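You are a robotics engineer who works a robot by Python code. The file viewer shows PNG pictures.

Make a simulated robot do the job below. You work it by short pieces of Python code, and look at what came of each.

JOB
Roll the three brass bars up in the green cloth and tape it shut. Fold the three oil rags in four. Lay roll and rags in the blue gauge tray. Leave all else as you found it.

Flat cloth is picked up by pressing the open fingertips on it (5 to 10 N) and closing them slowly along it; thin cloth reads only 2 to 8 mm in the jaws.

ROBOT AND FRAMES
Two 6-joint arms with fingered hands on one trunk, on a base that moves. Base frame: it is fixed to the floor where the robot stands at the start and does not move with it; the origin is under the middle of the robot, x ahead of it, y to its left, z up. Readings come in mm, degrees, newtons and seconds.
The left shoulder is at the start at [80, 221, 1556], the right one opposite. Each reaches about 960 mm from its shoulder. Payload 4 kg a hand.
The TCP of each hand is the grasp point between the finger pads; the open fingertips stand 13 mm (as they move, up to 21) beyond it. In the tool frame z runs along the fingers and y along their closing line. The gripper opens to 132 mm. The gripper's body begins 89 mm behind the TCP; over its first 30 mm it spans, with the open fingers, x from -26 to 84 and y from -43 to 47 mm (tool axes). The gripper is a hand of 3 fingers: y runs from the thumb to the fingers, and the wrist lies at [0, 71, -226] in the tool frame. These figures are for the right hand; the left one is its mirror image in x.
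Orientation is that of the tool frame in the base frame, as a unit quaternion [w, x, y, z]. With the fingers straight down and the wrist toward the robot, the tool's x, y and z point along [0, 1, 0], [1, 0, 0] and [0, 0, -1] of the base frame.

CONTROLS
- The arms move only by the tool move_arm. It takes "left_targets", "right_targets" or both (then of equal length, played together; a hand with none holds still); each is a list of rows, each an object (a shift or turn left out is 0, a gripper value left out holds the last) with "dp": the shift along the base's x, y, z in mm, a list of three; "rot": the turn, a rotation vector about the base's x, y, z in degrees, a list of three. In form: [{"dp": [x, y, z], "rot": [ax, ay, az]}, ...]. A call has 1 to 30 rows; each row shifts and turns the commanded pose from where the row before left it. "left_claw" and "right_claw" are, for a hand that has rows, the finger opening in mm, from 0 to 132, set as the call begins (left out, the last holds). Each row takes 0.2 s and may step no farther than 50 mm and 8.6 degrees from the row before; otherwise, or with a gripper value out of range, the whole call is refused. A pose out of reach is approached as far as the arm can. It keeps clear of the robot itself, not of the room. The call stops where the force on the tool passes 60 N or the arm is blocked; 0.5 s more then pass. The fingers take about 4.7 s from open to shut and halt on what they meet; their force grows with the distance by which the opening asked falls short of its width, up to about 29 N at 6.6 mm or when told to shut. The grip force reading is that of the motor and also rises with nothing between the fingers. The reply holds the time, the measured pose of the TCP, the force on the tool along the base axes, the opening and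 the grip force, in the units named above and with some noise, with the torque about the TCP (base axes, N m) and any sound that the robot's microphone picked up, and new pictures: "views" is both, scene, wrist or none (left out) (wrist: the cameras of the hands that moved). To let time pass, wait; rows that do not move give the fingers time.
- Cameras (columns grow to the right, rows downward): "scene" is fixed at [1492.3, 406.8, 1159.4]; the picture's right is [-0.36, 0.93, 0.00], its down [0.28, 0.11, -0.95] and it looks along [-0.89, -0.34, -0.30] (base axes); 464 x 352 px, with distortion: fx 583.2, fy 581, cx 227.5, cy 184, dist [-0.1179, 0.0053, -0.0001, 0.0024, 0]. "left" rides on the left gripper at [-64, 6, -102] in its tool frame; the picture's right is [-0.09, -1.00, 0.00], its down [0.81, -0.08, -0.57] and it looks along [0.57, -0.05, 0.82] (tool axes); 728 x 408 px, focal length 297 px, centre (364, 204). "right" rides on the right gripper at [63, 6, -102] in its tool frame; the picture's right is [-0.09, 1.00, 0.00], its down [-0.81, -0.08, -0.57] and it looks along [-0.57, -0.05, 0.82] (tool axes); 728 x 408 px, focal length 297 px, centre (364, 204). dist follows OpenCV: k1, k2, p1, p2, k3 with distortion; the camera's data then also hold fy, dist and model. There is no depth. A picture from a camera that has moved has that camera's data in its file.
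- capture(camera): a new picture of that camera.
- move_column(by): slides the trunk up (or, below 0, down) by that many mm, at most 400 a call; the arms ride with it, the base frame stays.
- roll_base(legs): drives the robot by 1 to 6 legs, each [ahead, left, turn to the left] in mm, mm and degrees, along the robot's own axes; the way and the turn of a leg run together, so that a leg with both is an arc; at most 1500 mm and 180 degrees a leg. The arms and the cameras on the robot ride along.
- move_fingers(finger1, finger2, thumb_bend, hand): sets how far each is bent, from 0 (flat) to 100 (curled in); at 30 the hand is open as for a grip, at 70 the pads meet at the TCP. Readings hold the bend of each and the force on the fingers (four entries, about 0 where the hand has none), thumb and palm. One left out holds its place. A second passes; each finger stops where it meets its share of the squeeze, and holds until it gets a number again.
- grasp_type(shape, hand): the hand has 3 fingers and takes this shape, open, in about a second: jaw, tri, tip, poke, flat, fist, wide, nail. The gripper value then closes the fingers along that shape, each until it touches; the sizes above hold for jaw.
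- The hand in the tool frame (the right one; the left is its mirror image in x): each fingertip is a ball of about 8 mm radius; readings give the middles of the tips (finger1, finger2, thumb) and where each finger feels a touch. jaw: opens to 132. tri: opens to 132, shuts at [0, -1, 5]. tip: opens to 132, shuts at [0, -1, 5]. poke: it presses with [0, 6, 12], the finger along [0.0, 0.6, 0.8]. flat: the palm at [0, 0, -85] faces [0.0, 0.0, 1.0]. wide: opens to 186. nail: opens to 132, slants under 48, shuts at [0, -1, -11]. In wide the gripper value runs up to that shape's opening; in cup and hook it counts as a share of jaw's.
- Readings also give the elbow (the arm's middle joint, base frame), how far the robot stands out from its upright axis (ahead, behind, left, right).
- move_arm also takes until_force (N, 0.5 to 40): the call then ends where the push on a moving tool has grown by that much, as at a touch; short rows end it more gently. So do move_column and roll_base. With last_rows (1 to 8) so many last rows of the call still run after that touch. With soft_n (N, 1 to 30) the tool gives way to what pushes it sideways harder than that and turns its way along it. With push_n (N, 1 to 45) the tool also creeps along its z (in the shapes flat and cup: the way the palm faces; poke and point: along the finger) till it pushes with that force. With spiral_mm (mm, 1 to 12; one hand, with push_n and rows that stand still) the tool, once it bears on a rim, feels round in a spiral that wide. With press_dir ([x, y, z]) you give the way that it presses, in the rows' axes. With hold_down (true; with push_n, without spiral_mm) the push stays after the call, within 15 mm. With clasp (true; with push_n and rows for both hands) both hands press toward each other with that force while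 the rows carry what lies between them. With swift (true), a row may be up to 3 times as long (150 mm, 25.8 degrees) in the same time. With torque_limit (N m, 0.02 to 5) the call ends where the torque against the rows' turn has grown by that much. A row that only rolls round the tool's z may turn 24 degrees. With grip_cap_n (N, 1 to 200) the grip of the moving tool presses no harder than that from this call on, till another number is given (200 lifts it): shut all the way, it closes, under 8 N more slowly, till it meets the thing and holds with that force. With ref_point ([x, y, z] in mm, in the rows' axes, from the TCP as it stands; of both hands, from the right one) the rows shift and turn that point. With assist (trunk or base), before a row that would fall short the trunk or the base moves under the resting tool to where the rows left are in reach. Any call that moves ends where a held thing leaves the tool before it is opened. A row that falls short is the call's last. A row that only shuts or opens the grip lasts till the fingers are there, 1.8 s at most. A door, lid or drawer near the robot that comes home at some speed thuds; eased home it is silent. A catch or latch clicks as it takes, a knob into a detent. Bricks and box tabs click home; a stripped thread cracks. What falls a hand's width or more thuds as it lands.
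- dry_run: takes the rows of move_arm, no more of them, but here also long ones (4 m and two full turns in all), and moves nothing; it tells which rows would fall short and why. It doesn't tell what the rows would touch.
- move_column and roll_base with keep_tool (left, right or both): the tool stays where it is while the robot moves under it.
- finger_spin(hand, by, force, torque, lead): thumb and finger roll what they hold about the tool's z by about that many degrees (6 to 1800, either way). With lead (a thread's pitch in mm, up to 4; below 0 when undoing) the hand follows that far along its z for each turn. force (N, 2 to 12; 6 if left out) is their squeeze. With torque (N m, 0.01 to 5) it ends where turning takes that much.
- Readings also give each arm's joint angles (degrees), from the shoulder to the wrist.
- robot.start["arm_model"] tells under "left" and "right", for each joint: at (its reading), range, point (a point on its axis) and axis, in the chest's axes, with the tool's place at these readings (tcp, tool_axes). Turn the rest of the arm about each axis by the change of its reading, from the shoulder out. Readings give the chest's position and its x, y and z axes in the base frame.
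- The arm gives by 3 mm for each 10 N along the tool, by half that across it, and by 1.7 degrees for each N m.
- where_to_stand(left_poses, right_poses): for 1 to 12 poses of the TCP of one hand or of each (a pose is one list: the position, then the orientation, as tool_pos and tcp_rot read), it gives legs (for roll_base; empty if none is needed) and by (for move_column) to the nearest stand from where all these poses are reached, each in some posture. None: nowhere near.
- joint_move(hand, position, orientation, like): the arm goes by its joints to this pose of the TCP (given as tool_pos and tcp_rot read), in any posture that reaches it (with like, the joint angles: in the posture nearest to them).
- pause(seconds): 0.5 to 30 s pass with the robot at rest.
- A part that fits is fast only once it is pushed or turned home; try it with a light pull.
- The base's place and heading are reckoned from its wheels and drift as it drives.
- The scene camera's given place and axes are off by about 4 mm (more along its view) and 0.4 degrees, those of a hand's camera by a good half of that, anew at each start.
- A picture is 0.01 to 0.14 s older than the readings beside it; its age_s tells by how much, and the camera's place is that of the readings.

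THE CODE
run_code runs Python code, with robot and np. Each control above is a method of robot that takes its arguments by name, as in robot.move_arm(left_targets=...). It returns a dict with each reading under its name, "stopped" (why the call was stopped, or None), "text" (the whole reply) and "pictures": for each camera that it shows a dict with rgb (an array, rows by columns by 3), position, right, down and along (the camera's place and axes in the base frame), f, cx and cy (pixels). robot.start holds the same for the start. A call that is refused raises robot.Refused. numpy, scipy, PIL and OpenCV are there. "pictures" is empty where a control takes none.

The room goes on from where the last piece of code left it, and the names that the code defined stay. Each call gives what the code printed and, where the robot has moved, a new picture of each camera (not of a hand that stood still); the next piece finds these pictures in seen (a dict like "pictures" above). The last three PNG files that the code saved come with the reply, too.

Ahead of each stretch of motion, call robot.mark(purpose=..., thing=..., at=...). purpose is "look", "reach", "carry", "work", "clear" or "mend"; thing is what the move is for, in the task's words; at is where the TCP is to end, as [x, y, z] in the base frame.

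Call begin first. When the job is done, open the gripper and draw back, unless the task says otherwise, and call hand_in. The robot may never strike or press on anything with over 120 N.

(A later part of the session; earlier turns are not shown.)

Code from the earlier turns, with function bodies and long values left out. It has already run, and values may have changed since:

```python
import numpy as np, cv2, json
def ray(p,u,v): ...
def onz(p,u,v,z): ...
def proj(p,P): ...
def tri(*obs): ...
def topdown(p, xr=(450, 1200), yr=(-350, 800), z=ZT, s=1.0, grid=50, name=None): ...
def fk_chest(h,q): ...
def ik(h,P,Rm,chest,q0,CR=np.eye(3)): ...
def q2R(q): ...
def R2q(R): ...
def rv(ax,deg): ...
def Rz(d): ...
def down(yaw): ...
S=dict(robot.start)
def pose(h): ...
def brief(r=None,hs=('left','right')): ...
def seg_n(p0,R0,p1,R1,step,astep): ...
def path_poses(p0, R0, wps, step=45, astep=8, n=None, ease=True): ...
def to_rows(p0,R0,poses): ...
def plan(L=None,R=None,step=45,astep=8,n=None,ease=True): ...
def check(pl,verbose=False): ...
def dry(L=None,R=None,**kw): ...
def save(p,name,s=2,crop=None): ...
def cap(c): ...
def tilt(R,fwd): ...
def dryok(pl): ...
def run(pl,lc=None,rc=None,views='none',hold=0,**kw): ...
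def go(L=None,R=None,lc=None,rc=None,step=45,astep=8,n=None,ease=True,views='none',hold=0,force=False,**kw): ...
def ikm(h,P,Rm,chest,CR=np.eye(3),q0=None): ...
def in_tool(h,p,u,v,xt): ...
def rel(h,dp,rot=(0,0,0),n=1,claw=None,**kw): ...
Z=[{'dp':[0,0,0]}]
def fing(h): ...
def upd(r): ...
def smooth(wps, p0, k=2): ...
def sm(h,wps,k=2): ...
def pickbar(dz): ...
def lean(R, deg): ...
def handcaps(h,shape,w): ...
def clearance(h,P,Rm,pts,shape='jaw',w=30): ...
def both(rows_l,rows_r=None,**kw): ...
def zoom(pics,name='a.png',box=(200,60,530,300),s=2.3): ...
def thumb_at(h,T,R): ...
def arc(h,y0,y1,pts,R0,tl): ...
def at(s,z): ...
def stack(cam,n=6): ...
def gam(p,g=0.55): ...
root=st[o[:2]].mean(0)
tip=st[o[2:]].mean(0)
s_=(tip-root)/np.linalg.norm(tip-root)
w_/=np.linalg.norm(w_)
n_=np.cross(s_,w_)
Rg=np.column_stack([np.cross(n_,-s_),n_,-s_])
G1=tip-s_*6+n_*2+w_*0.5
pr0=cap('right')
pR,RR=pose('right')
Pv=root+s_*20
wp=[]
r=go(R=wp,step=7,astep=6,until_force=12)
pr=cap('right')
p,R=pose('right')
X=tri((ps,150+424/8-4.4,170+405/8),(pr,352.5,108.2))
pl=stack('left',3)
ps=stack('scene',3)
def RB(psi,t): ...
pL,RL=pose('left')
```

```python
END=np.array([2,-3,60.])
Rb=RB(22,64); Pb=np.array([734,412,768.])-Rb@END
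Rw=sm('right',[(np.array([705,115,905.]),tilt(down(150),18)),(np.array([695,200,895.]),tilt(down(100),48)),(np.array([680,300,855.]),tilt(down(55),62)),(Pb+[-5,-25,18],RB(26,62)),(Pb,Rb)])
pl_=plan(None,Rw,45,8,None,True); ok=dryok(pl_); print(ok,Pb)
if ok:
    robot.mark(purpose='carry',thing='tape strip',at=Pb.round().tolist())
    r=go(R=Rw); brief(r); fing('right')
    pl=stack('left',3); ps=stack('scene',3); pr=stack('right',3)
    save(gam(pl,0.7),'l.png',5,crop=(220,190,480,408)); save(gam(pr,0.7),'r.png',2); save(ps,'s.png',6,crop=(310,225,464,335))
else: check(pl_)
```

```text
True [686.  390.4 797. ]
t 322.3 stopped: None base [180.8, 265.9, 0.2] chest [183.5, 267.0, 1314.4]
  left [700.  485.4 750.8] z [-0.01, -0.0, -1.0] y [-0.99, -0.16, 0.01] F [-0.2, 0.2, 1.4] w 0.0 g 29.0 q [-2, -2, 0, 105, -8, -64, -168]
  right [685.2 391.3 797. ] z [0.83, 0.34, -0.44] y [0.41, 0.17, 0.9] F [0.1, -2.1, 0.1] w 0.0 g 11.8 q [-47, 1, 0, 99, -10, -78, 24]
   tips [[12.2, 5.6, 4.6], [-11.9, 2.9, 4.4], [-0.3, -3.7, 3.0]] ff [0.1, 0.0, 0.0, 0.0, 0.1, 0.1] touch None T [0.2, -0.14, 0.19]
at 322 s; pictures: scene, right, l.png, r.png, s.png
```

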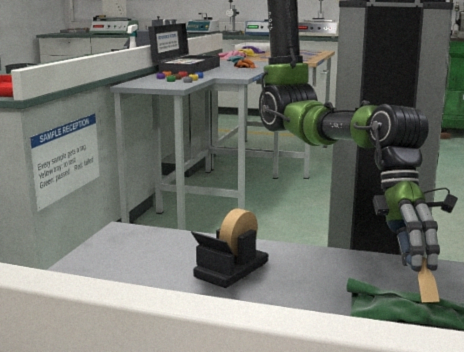

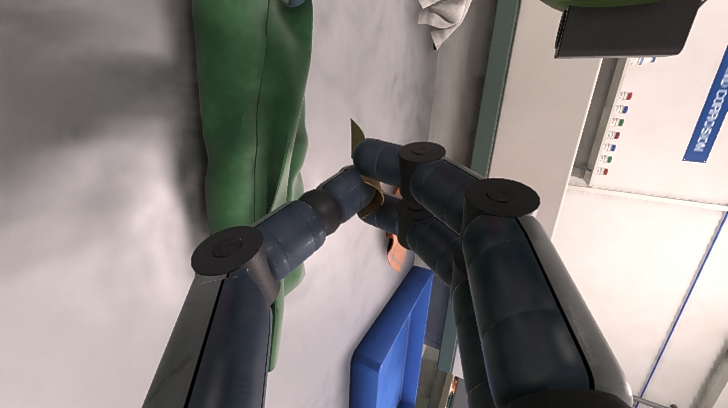

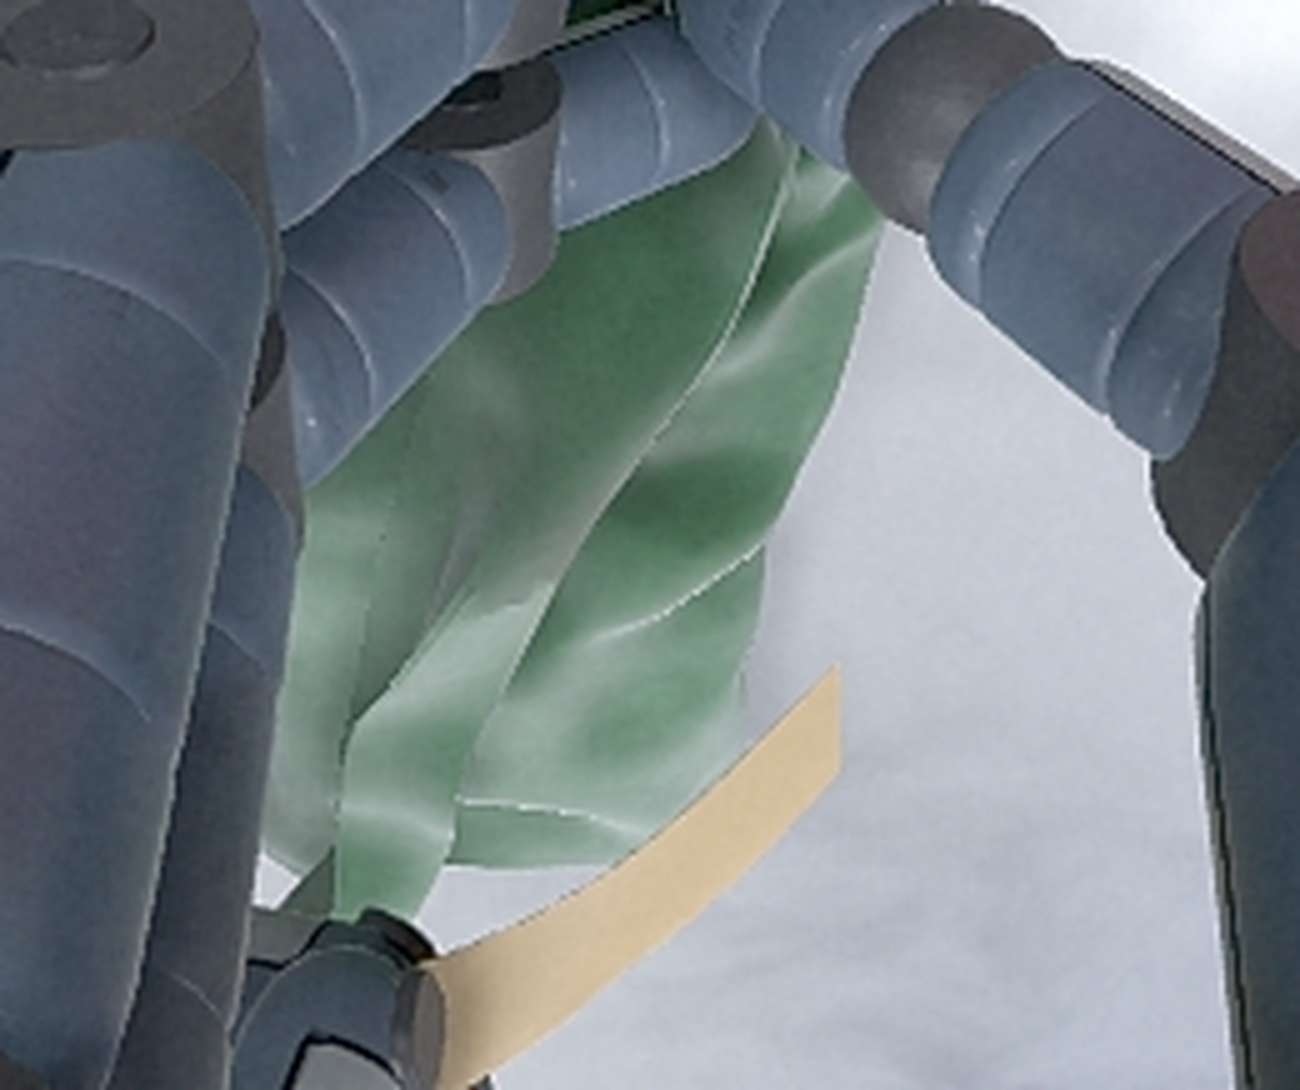

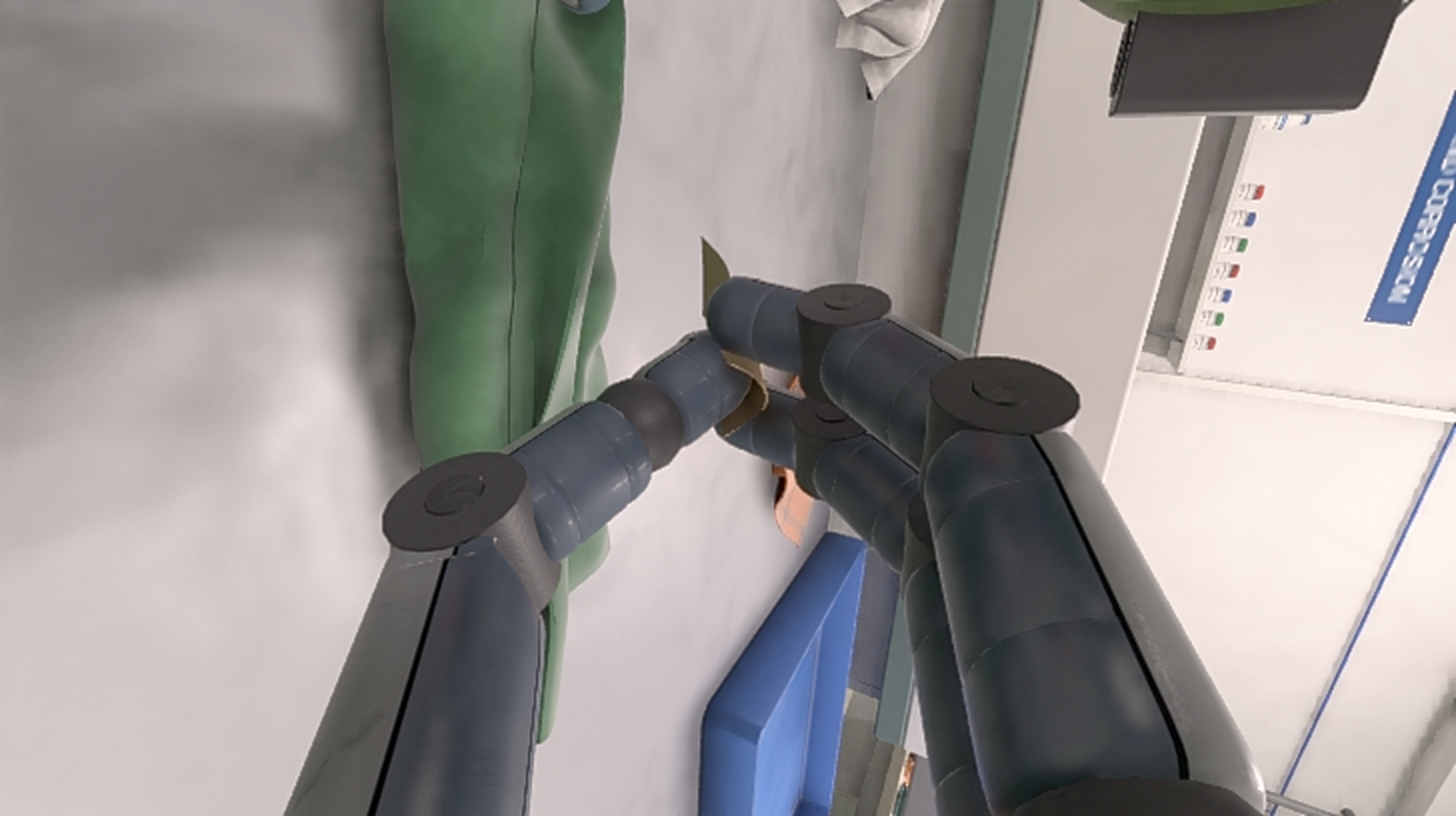

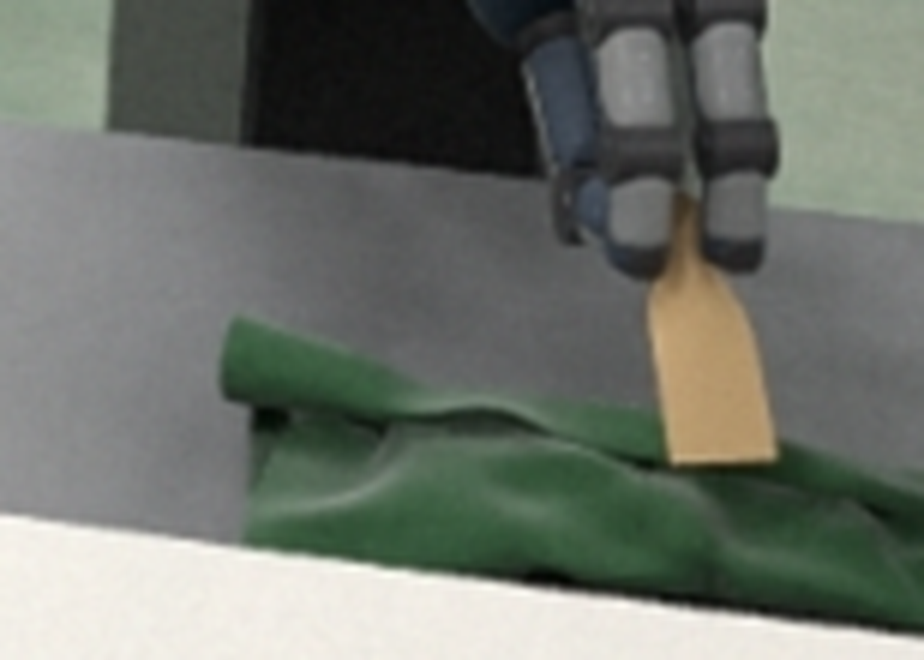

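```python
print('A',tri((pl,387.6,322),(pr,351,118.5)), 'A2',tri((pl,387.6,322),(ps,439.7-4,301.7)),'B',tri((pl,388,344),(ps,422-4,302.3)))
def curve3(pa,uvs,pb,poly,zs=np.arange(720,800,0.25)):
    poly=np.array(poly,float); ed=np.vstack([np.linspace(poly[i],poly[i+1],40) for i in range(len(poly)-1)]); out=[]
    for uv in uvs:
        Pp=np.array([onz(pa,*uv,z) for z in zs]); q=proj(pb,Pp)
        d=np.min(np.linalg.norm(q[:,None]-ed[None],axis=2),1); i=d.argmin(); out.append(Pp[i]); print('  ',uv,Pp[i].round(0),d[i].round(2))
    return np.array(out)
print('fold'); curve3(pl,[(378,226),(366,255),(351,278),(333,302),(320,332)],pr,[(312,20),(311,55),(305,100),(299,125),(292,170),(286,200),(283,260)])
print('hem edge'); curve3(pl,[(302,270),(297,297),(292,325)],pr,[(268,0),(263,60),(258,100),(256,150),(254,215)])
print('near side',[onz(pr,u,v,724).round(0) for u,v in [(193,0),(199,80),(206,160),(208,230)]])
print('far side (left cam)',[onz(pl,u,v,732).round(0) for u,v in [(396,235),(388,265),(374,296),(369,330)]])
```

```text
A (array([729.9, 418.8, 764.5]), [0.7, 0.7]) A2 (array([729.4, 421.6, 764.4]), [1.1, 1.1]) B (array([736.4, 398.5, 762.5]), [0.6, 0.6])
fold
   (378, 226) [712. 465. 747.] 5.4
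   (366, 255) [711. 449. 751.] 0.25
   (351, 278) [707. 432. 752.] 0.26
   (333, 302) [702. 410. 751.] 0.16
   (320, 332) [701. 371. 745.] 0.26
hem edge
   (302, 270) [682. 424. 744.] 0.07
   (297, 297) [682. 398. 742.] 0.11
   (292, 325) [683. 368. 742.] 1.77
near side [array([668., 458., 724.]), array([669., 428., 724.]), array([670., 394., 724.]), array([669., 360., 724.])]
far side (left cam) [array([727., 449., 732.]), array([730., 426., 732.]), array([729., 397., 732.]), array([736., 360., 732.])]
at 322 s; pictures: none, as the robot has not moved
```

```python
pR,RR=pose('right')
Rb2=RB(21,66)
robot.mark(purpose='work',thing='tape strip',at=[680,391,762])
r=go(R=[(np.array([684,392,775.]),RB(21.5,65)),(np.array([680,391.5,762.]),Rb2)],step=7,until_force=4); brief(r); fing('right')
pl=stack('left',2); ps=stack('scene',2); pr=cap('right')
save(gam(pl,0.7),'l.png',5,crop=(220,190,480,408)); save(gam(pr,0.7),'r.png',4,crop=(230,40,480,280)); save(ps,'s.png',6,crop=(310,225,464,335))
```

```text
t 324.4 stopped: None base [180.8, 265.9, 0.2] chest [183.4, 266.6, 1314.4]
  left [699.9 485.3 750.9] z [-0.01, -0.0, -1.0] y [-0.99, -0.16, 0.01] F [-0.2, 0.3, 1.4] w 0.0 g 29.4 q [-2, -2, 0, 105, -8, -64, -168]
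  right [680.5 391.4 762.2] z [0.85, 0.32, -0.41] y [0.38, 0.15, 0.91] F [0.0, -2.1, -0.3] w 0.0 g 12.8 q [-48, 0, 0, 93, -12, -70, 29]
   tips [[12.2, 5.6, 4.6], [-11.9, 2.9, 4.4], [-0.3, -3.7, 3.0]] ff [0.0, 0.0, 0.0, 0.1, 0.1, 0.0] touch None T [0.21, -0.18, 0.19]
at 324 s; pictures: scene, right, l.png, r.png, s.png
```

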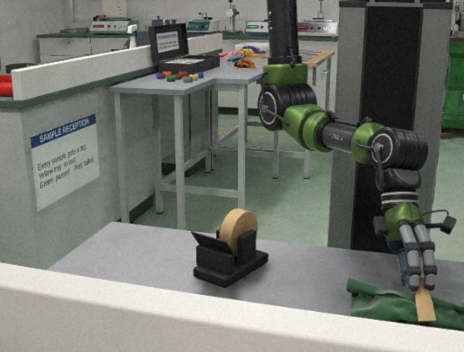

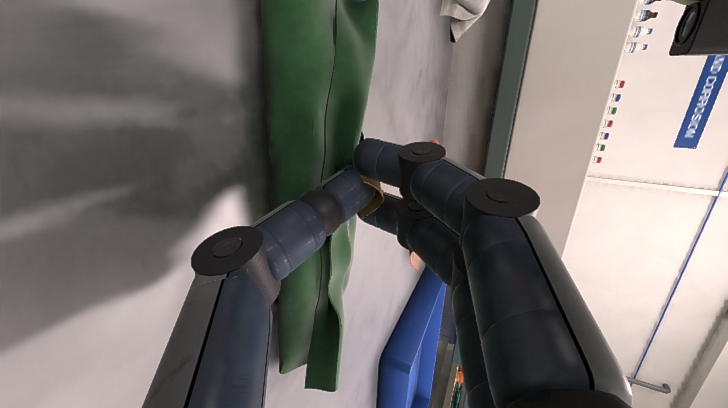

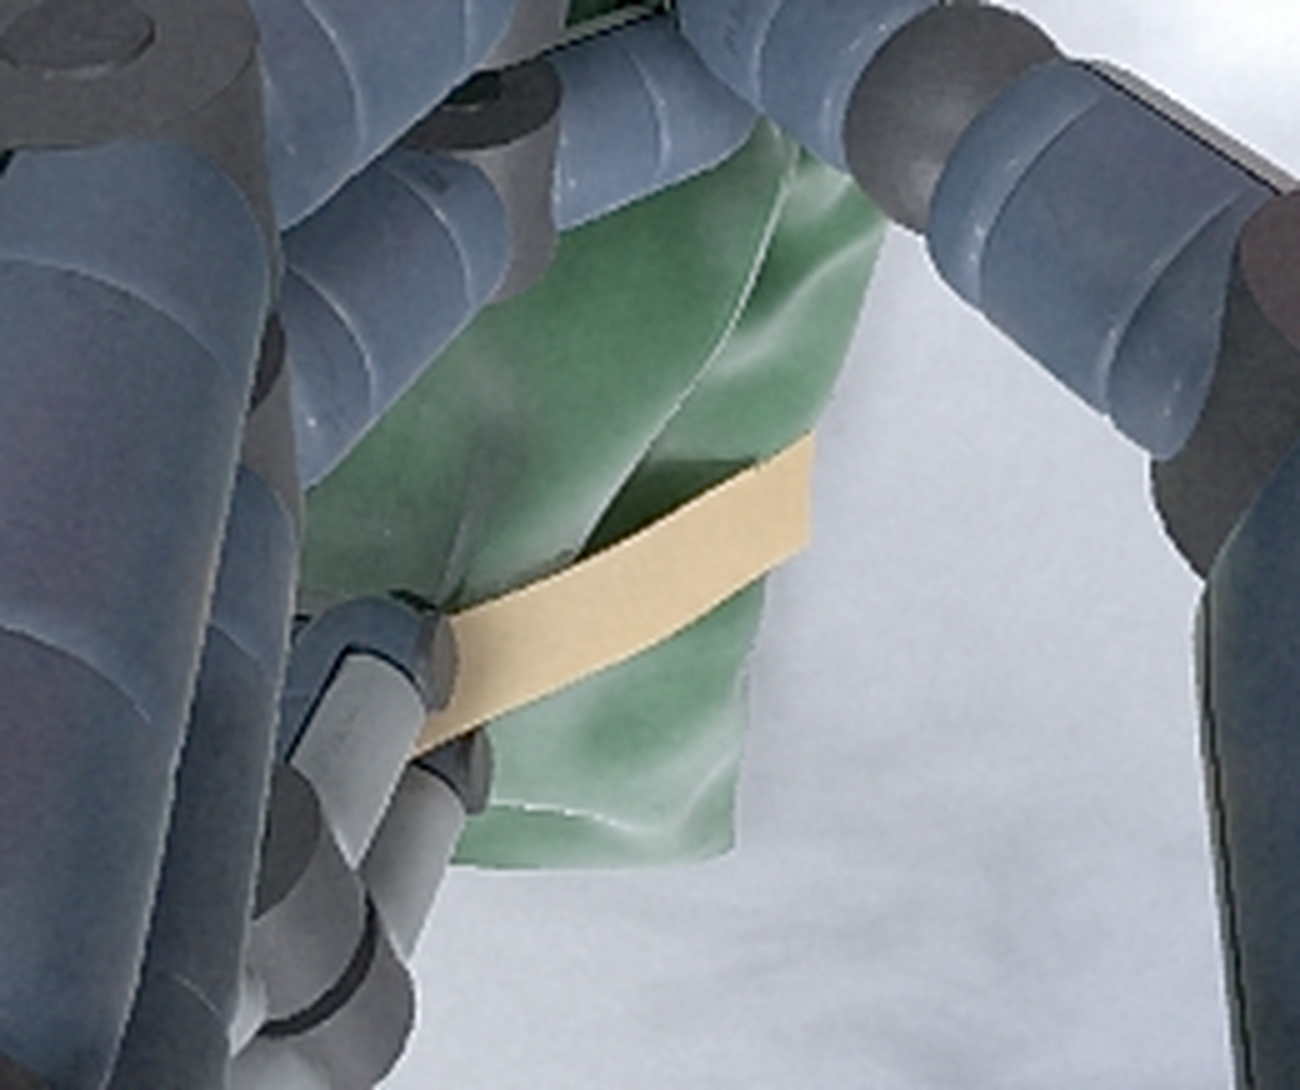

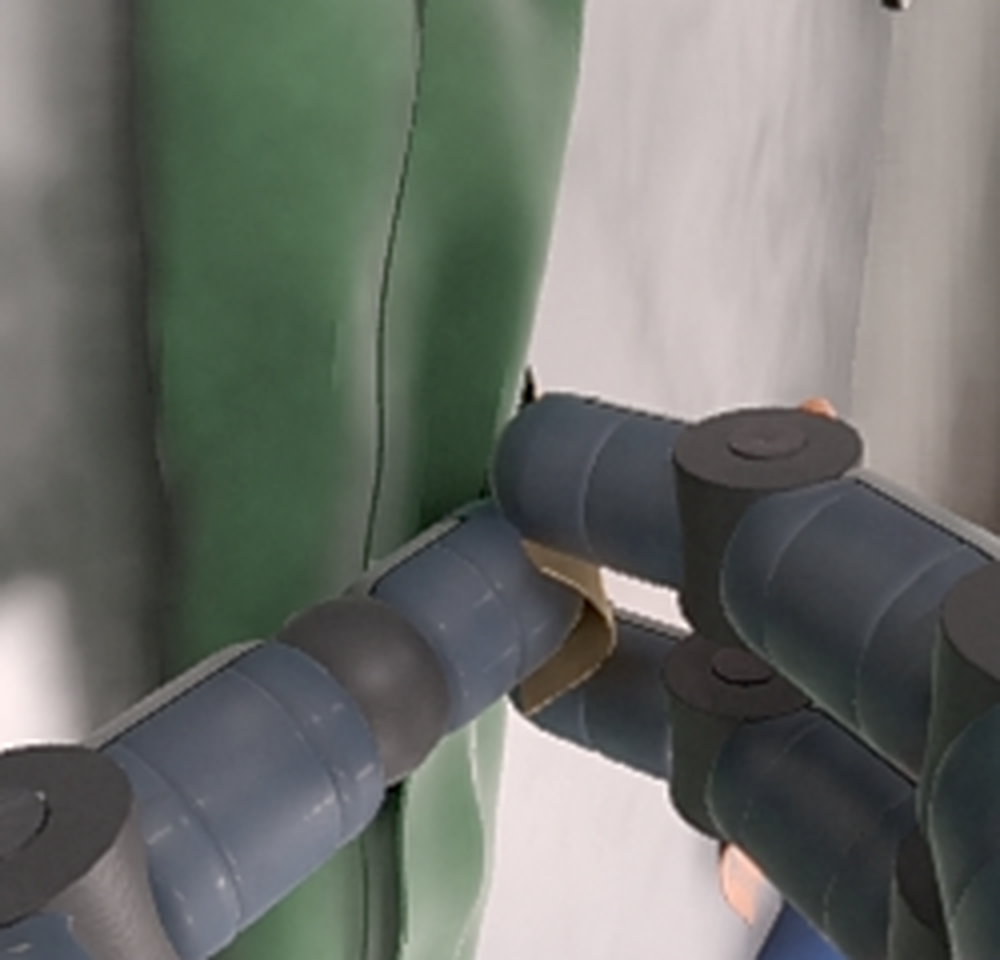

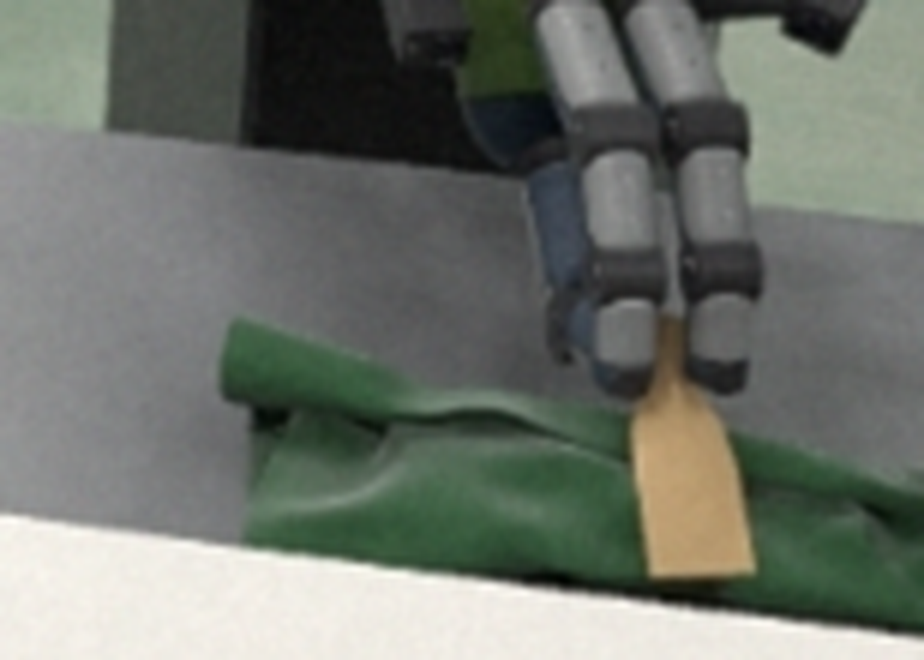

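```python
robot.mark(purpose='clear',thing='tape strip',at=[656,382,776])
r=upd(robot.move_arm(right_targets=[{'dp':[0,0,0.5]},{'dp':[0,0,1.5]},{'dp':[0,0,1.5]}],right_claw=12)); brief(r,['right']); fing('right')
pl=stack('left',2); ps=stack('scene',2); pr=cap('right')
save(gam(pl,0.7),'l.png',5,crop=(220,190,480,408)); save(gam(pr,0.7),'r.png',4,crop=(230,40,480,280)); save(ps,'s.png',6,crop=(310,225,464,335))
```

```text
t 326.1 stopped: None base [180.8, 265.9, 0.2] chest [183.3, 266.6, 1314.3]
  right [680.7 391.6 764.8] z [0.85, 0.33, -0.41] y [0.38, 0.15, 0.91] F [0.0, -2.3, 1.3] w 13.3 g 0.0 q [-48, 0, 0, 94, -13, -70, 29]
   tips [[12.3, 14.2, 4.8], [-12.4, 14.5, 5.2], [-0.5, -15.9, 3.9]] ff [0.1, 0.1, 0.1, 0.0, 0.0, 0.0] touch None T [0.2, -0.1, 0.21]
at 327 s; pictures: scene, right, l.png, r.png, s.png
```

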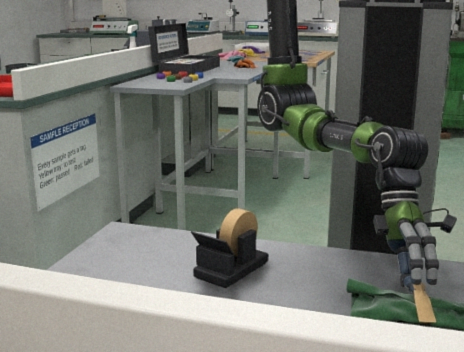

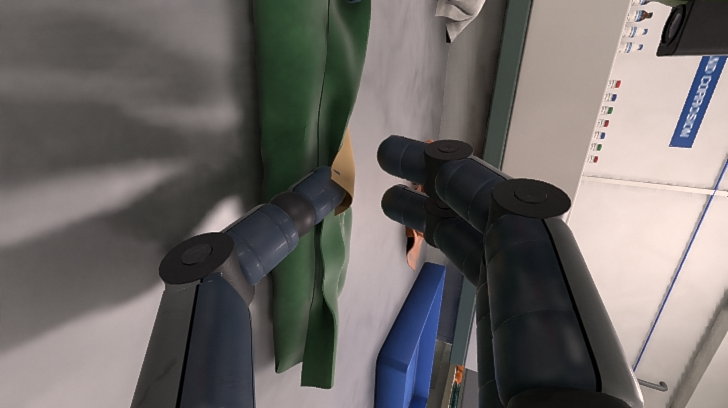

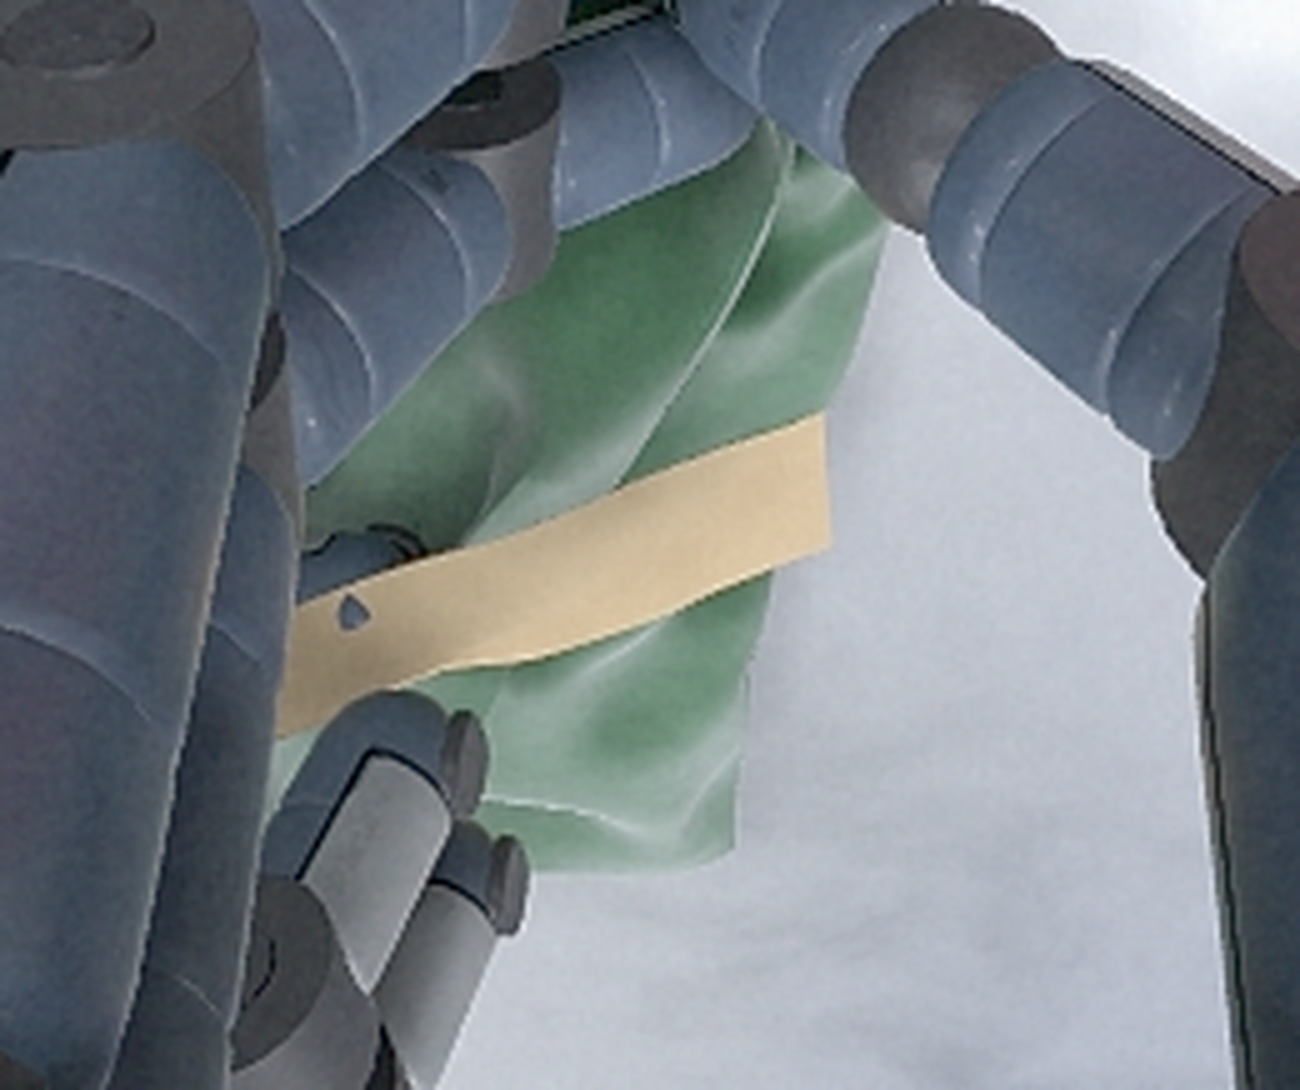

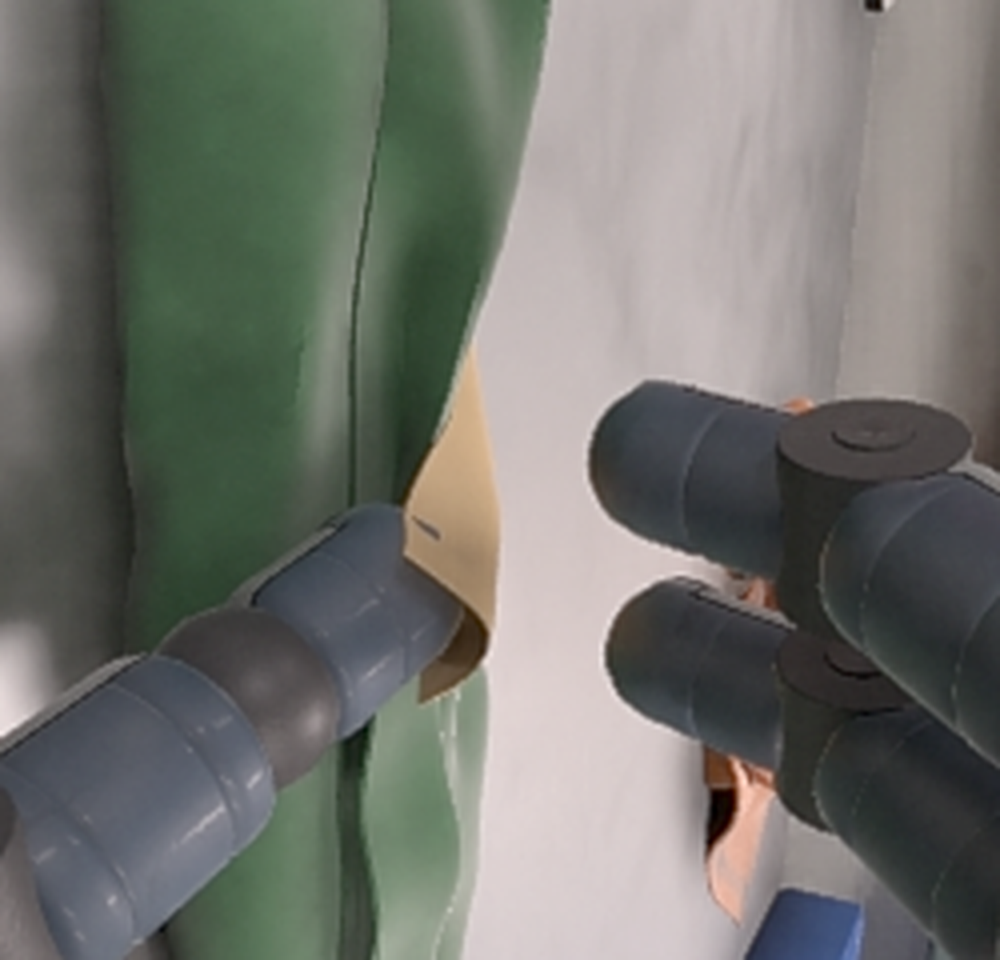

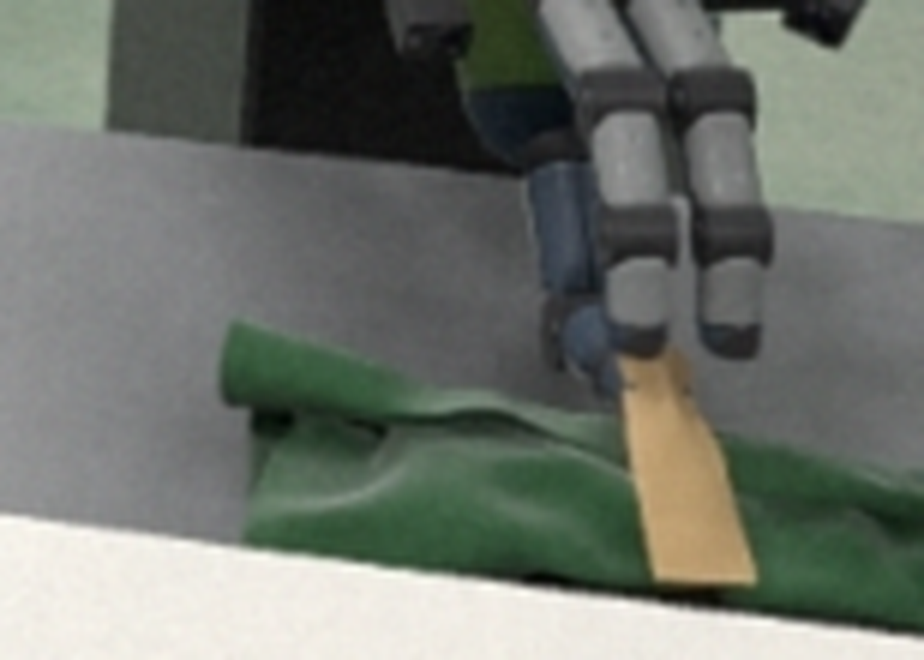

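```python
A=tri((pl,220+823/5,190+412/5),(ps,310+757/6-4,225+583/6)); B=tri((pl,220+830/5,190+545/5),(ps,310+655/6-4,225+580/6)); print(A,B)
RLp=rv([1,0,0],-32)@down(-90); print(RLp.round(2))
robot.mark(purpose='clear',thing='green cloth',at=[705,490,790])
r=rel('left',[0,0,0],n=1,claw=24)
pL,RL=pose('left')
Lw=sm('left',[(pL+[0,2,25],RL),(np.array([712,495,810.]),rv([1,0,0],-15)@down(-140)),(np.array([720,470,815.]),RLp)])
pl_=plan(Lw,None,45,8,None,True); ok=dryok(pl_); print(ok)
if ok:
    robot.mark(purpose='reach',thing='tape strip',at=[716,398,760])
    r=go(L=Lw); r=upd(robot.move_fingers(finger1=30,finger2=30,thumb_bend=66,hand='left')); brief(r); fing('left')
    pl=stack('left',2); ps=stack('scene',2); pr=cap('right')
    save(gam(pl,0.7),'l.png',2); save(gam(pr,0.7),'r.png',2); save(ps,'s.png',6,crop=(310,225,464,335))
```

```text
(array([729.7, 420.6, 731.5]), [1.0, 1.0]) (array([737.3, 397.8, 732.1]), [0.9, 0.9])
[[ 1.   0.   0. ]
 [ 0.  -0.8 -0.5]
 [-0.   0.5 -0.8]]
  >> ['left_mean force: [0.05, 0.52, 0.97]', 'right_mean force: [0.17, -2.5, 0.46]']
True
t 332.5 stopped: None base [180.8, 265.9, 0.2] chest [184.0, 266.8, 1314.4]
  left [719.8 470.7 815.1] z [-0.0, -0.53, -0.85] y [-0.0, -0.85, 0.53] F [-0.7, -0.5, -0.1] w 71.6 g 0.0 q [5, 14, 0, 97, -9, -110, -98]
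  right [680.9 391.9 765. ] z [0.85, 0.32, -0.41] y [0.38, 0.15, 0.91] F [0.3, -2.4, 0.5] w 12.4 g 0.1 q [-48, 0, 0, 94, -13, -70, 29]
   tips [[-11.5, 69.9, 6.0], [11.8, 69.2, 5.9], [-0.5, -14.8, 3.5]] ff [0.0, 0.0, 0.0, 0.1, 0.0, 0.1] touch None T [0.05, -0.12, 0.06]
at 333 s; pictures: scene, left, l.png, r.png, s.png
```

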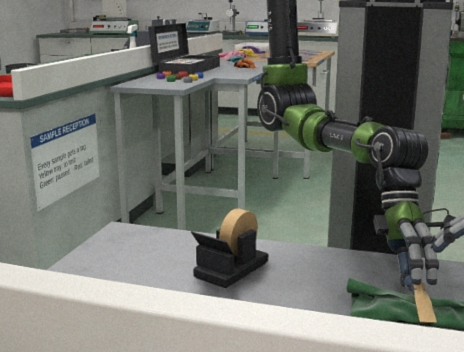

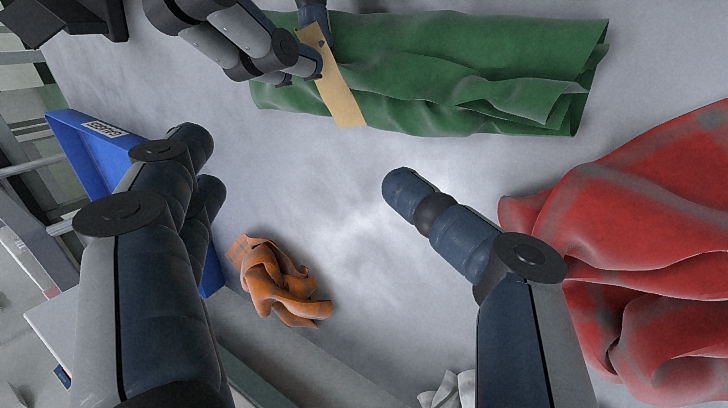

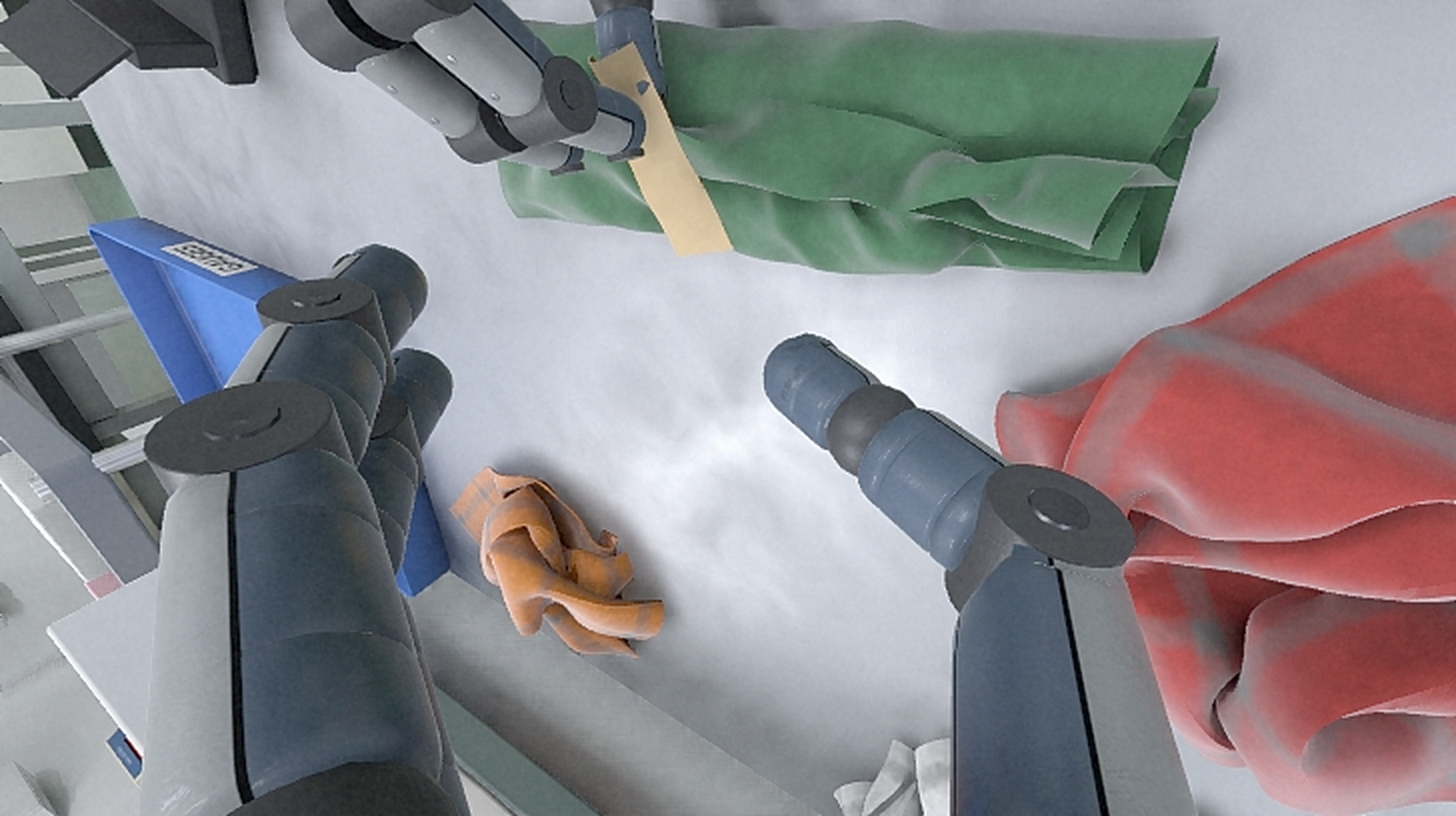

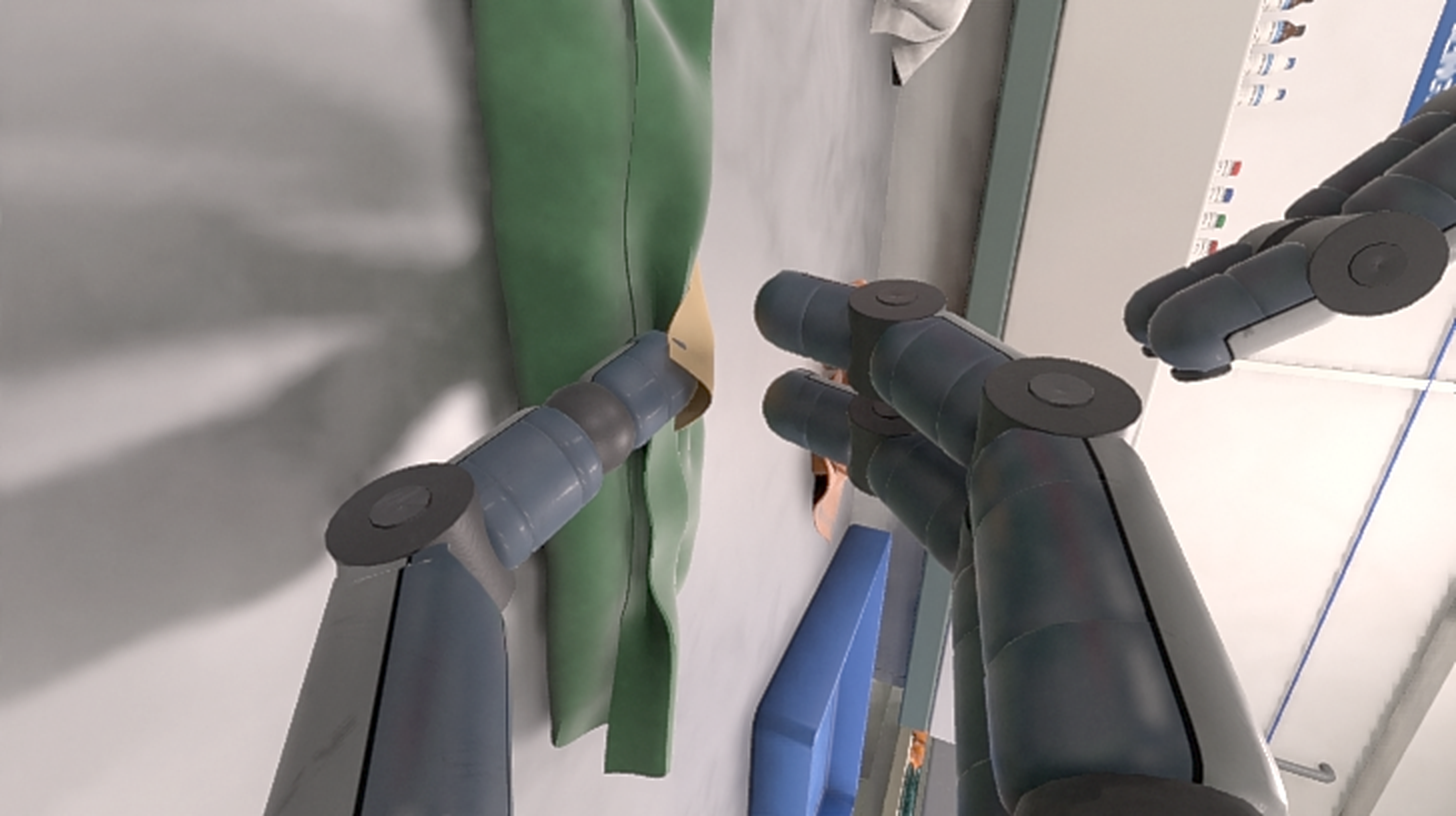

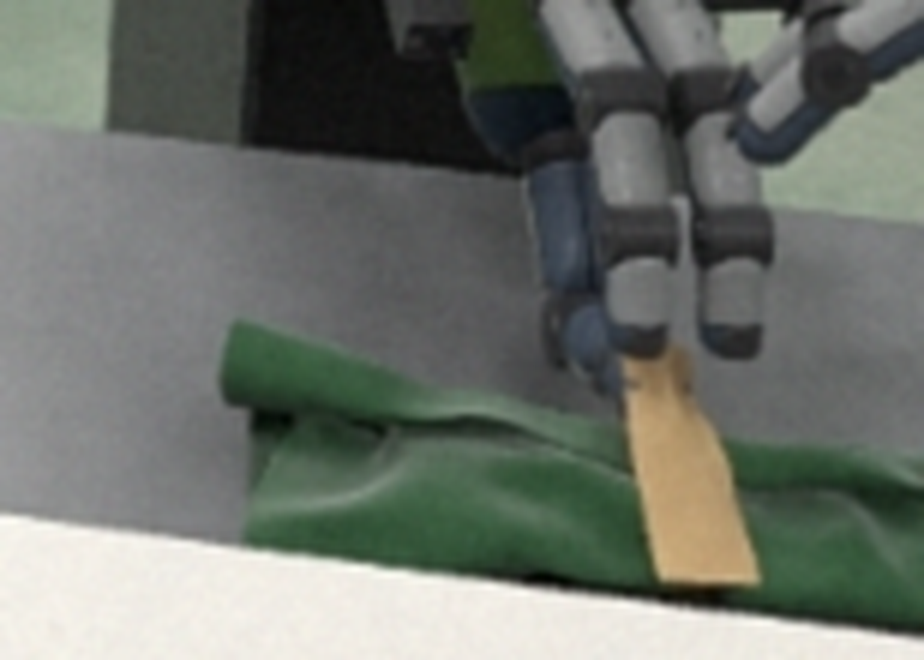

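```python
RLp=rv([1,0,0],-26)@down(-90)
Lw=sm('left',[thumb_at('left',[719,435,790],RLp),thumb_at('left',[715,405,770],RLp),thumb_at('left',[714,403,755],RLp)])
pl_=plan(Lw,None,20,8,None,True); ok=dryok(pl_); print(ok)
if ok:
    robot.mark(purpose='work',thing='tape strip',at=thumb_at('left',[714,403,745],RLp)[0].round().tolist())
    r=go(L=Lw,step=20); brief(r)
    r=upd(robot.move_arm(left_targets=[{'dp':[0,0,-2.5]}]*3+Z*4,push_n=8,press_dir=[0,0,-1],hold_down=True)); brief(r); fing('left')
    p,R=pose('left'); print('thumb',(p+R@S['left_fingertips'][2]).round(1))
    pl=stack('left',2); ps=stack('scene',2); pr=cap('right')
    save(gam(pl,0.7),'l.png',4,crop=(230,20,480,260)); save(ps,'s.png',6,crop=(310,225,464,335))
else: check(pl_)
```

```text
True
t 334.2 stopped: None base [180.8, 265.9, 0.2] chest [184.0, 266.6, 1314.4]
  left [713.9 390.7 764.5] z [0.0, -0.44, -0.9] y [-0.0, -0.9, 0.44] F [-0.4, -0.5, 0.5] w 75.4 g 0.1 q [-8, 12, 0, 92, -14, -105, -86]
  right [680.9 391.7 765. ] z [0.85, 0.32, -0.41] y [0.38, 0.15, 0.91] F [0.2, -2.4, 0.2] w 12.4 g 0.1 q [-48, 0, 0, 94, -13, -70, 29]
t 336.3 stopped: None base [180.8, 265.9, 0.2] chest [183.2, 266.4, 1314.4]
  left [714.3 391.5 752.1] z [0.0, -0.44, -0.9] y [-0.0, -0.9, 0.44] F [-1.4, 0.1, 7.3] w 71.1 g 0.0 q [-8, 12, 0, 90, -14, -103, -85]
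  right [680.8 391.6 765. ] z [0.85, 0.32, -0.41] y [0.38, 0.15, 0.91] F [0.9, -2.5, -0.2] w 13.7 g 0.1 q [-48, 0, 0, 94, -13, -70, 29]
   tips [[-12.6, 73.9, 5.4], [12.1, 74.1, 4.9], [0.1, -10.6, 3.6]] ff [0.1, 0.1, 0.0, 0.0, 0.0, 0.0] touch None T [0.19, -0.1, 0.04]
thumb [714.4 399.4 744.2]
at 336 s; pictures: scene, left, l.png, s.png
```

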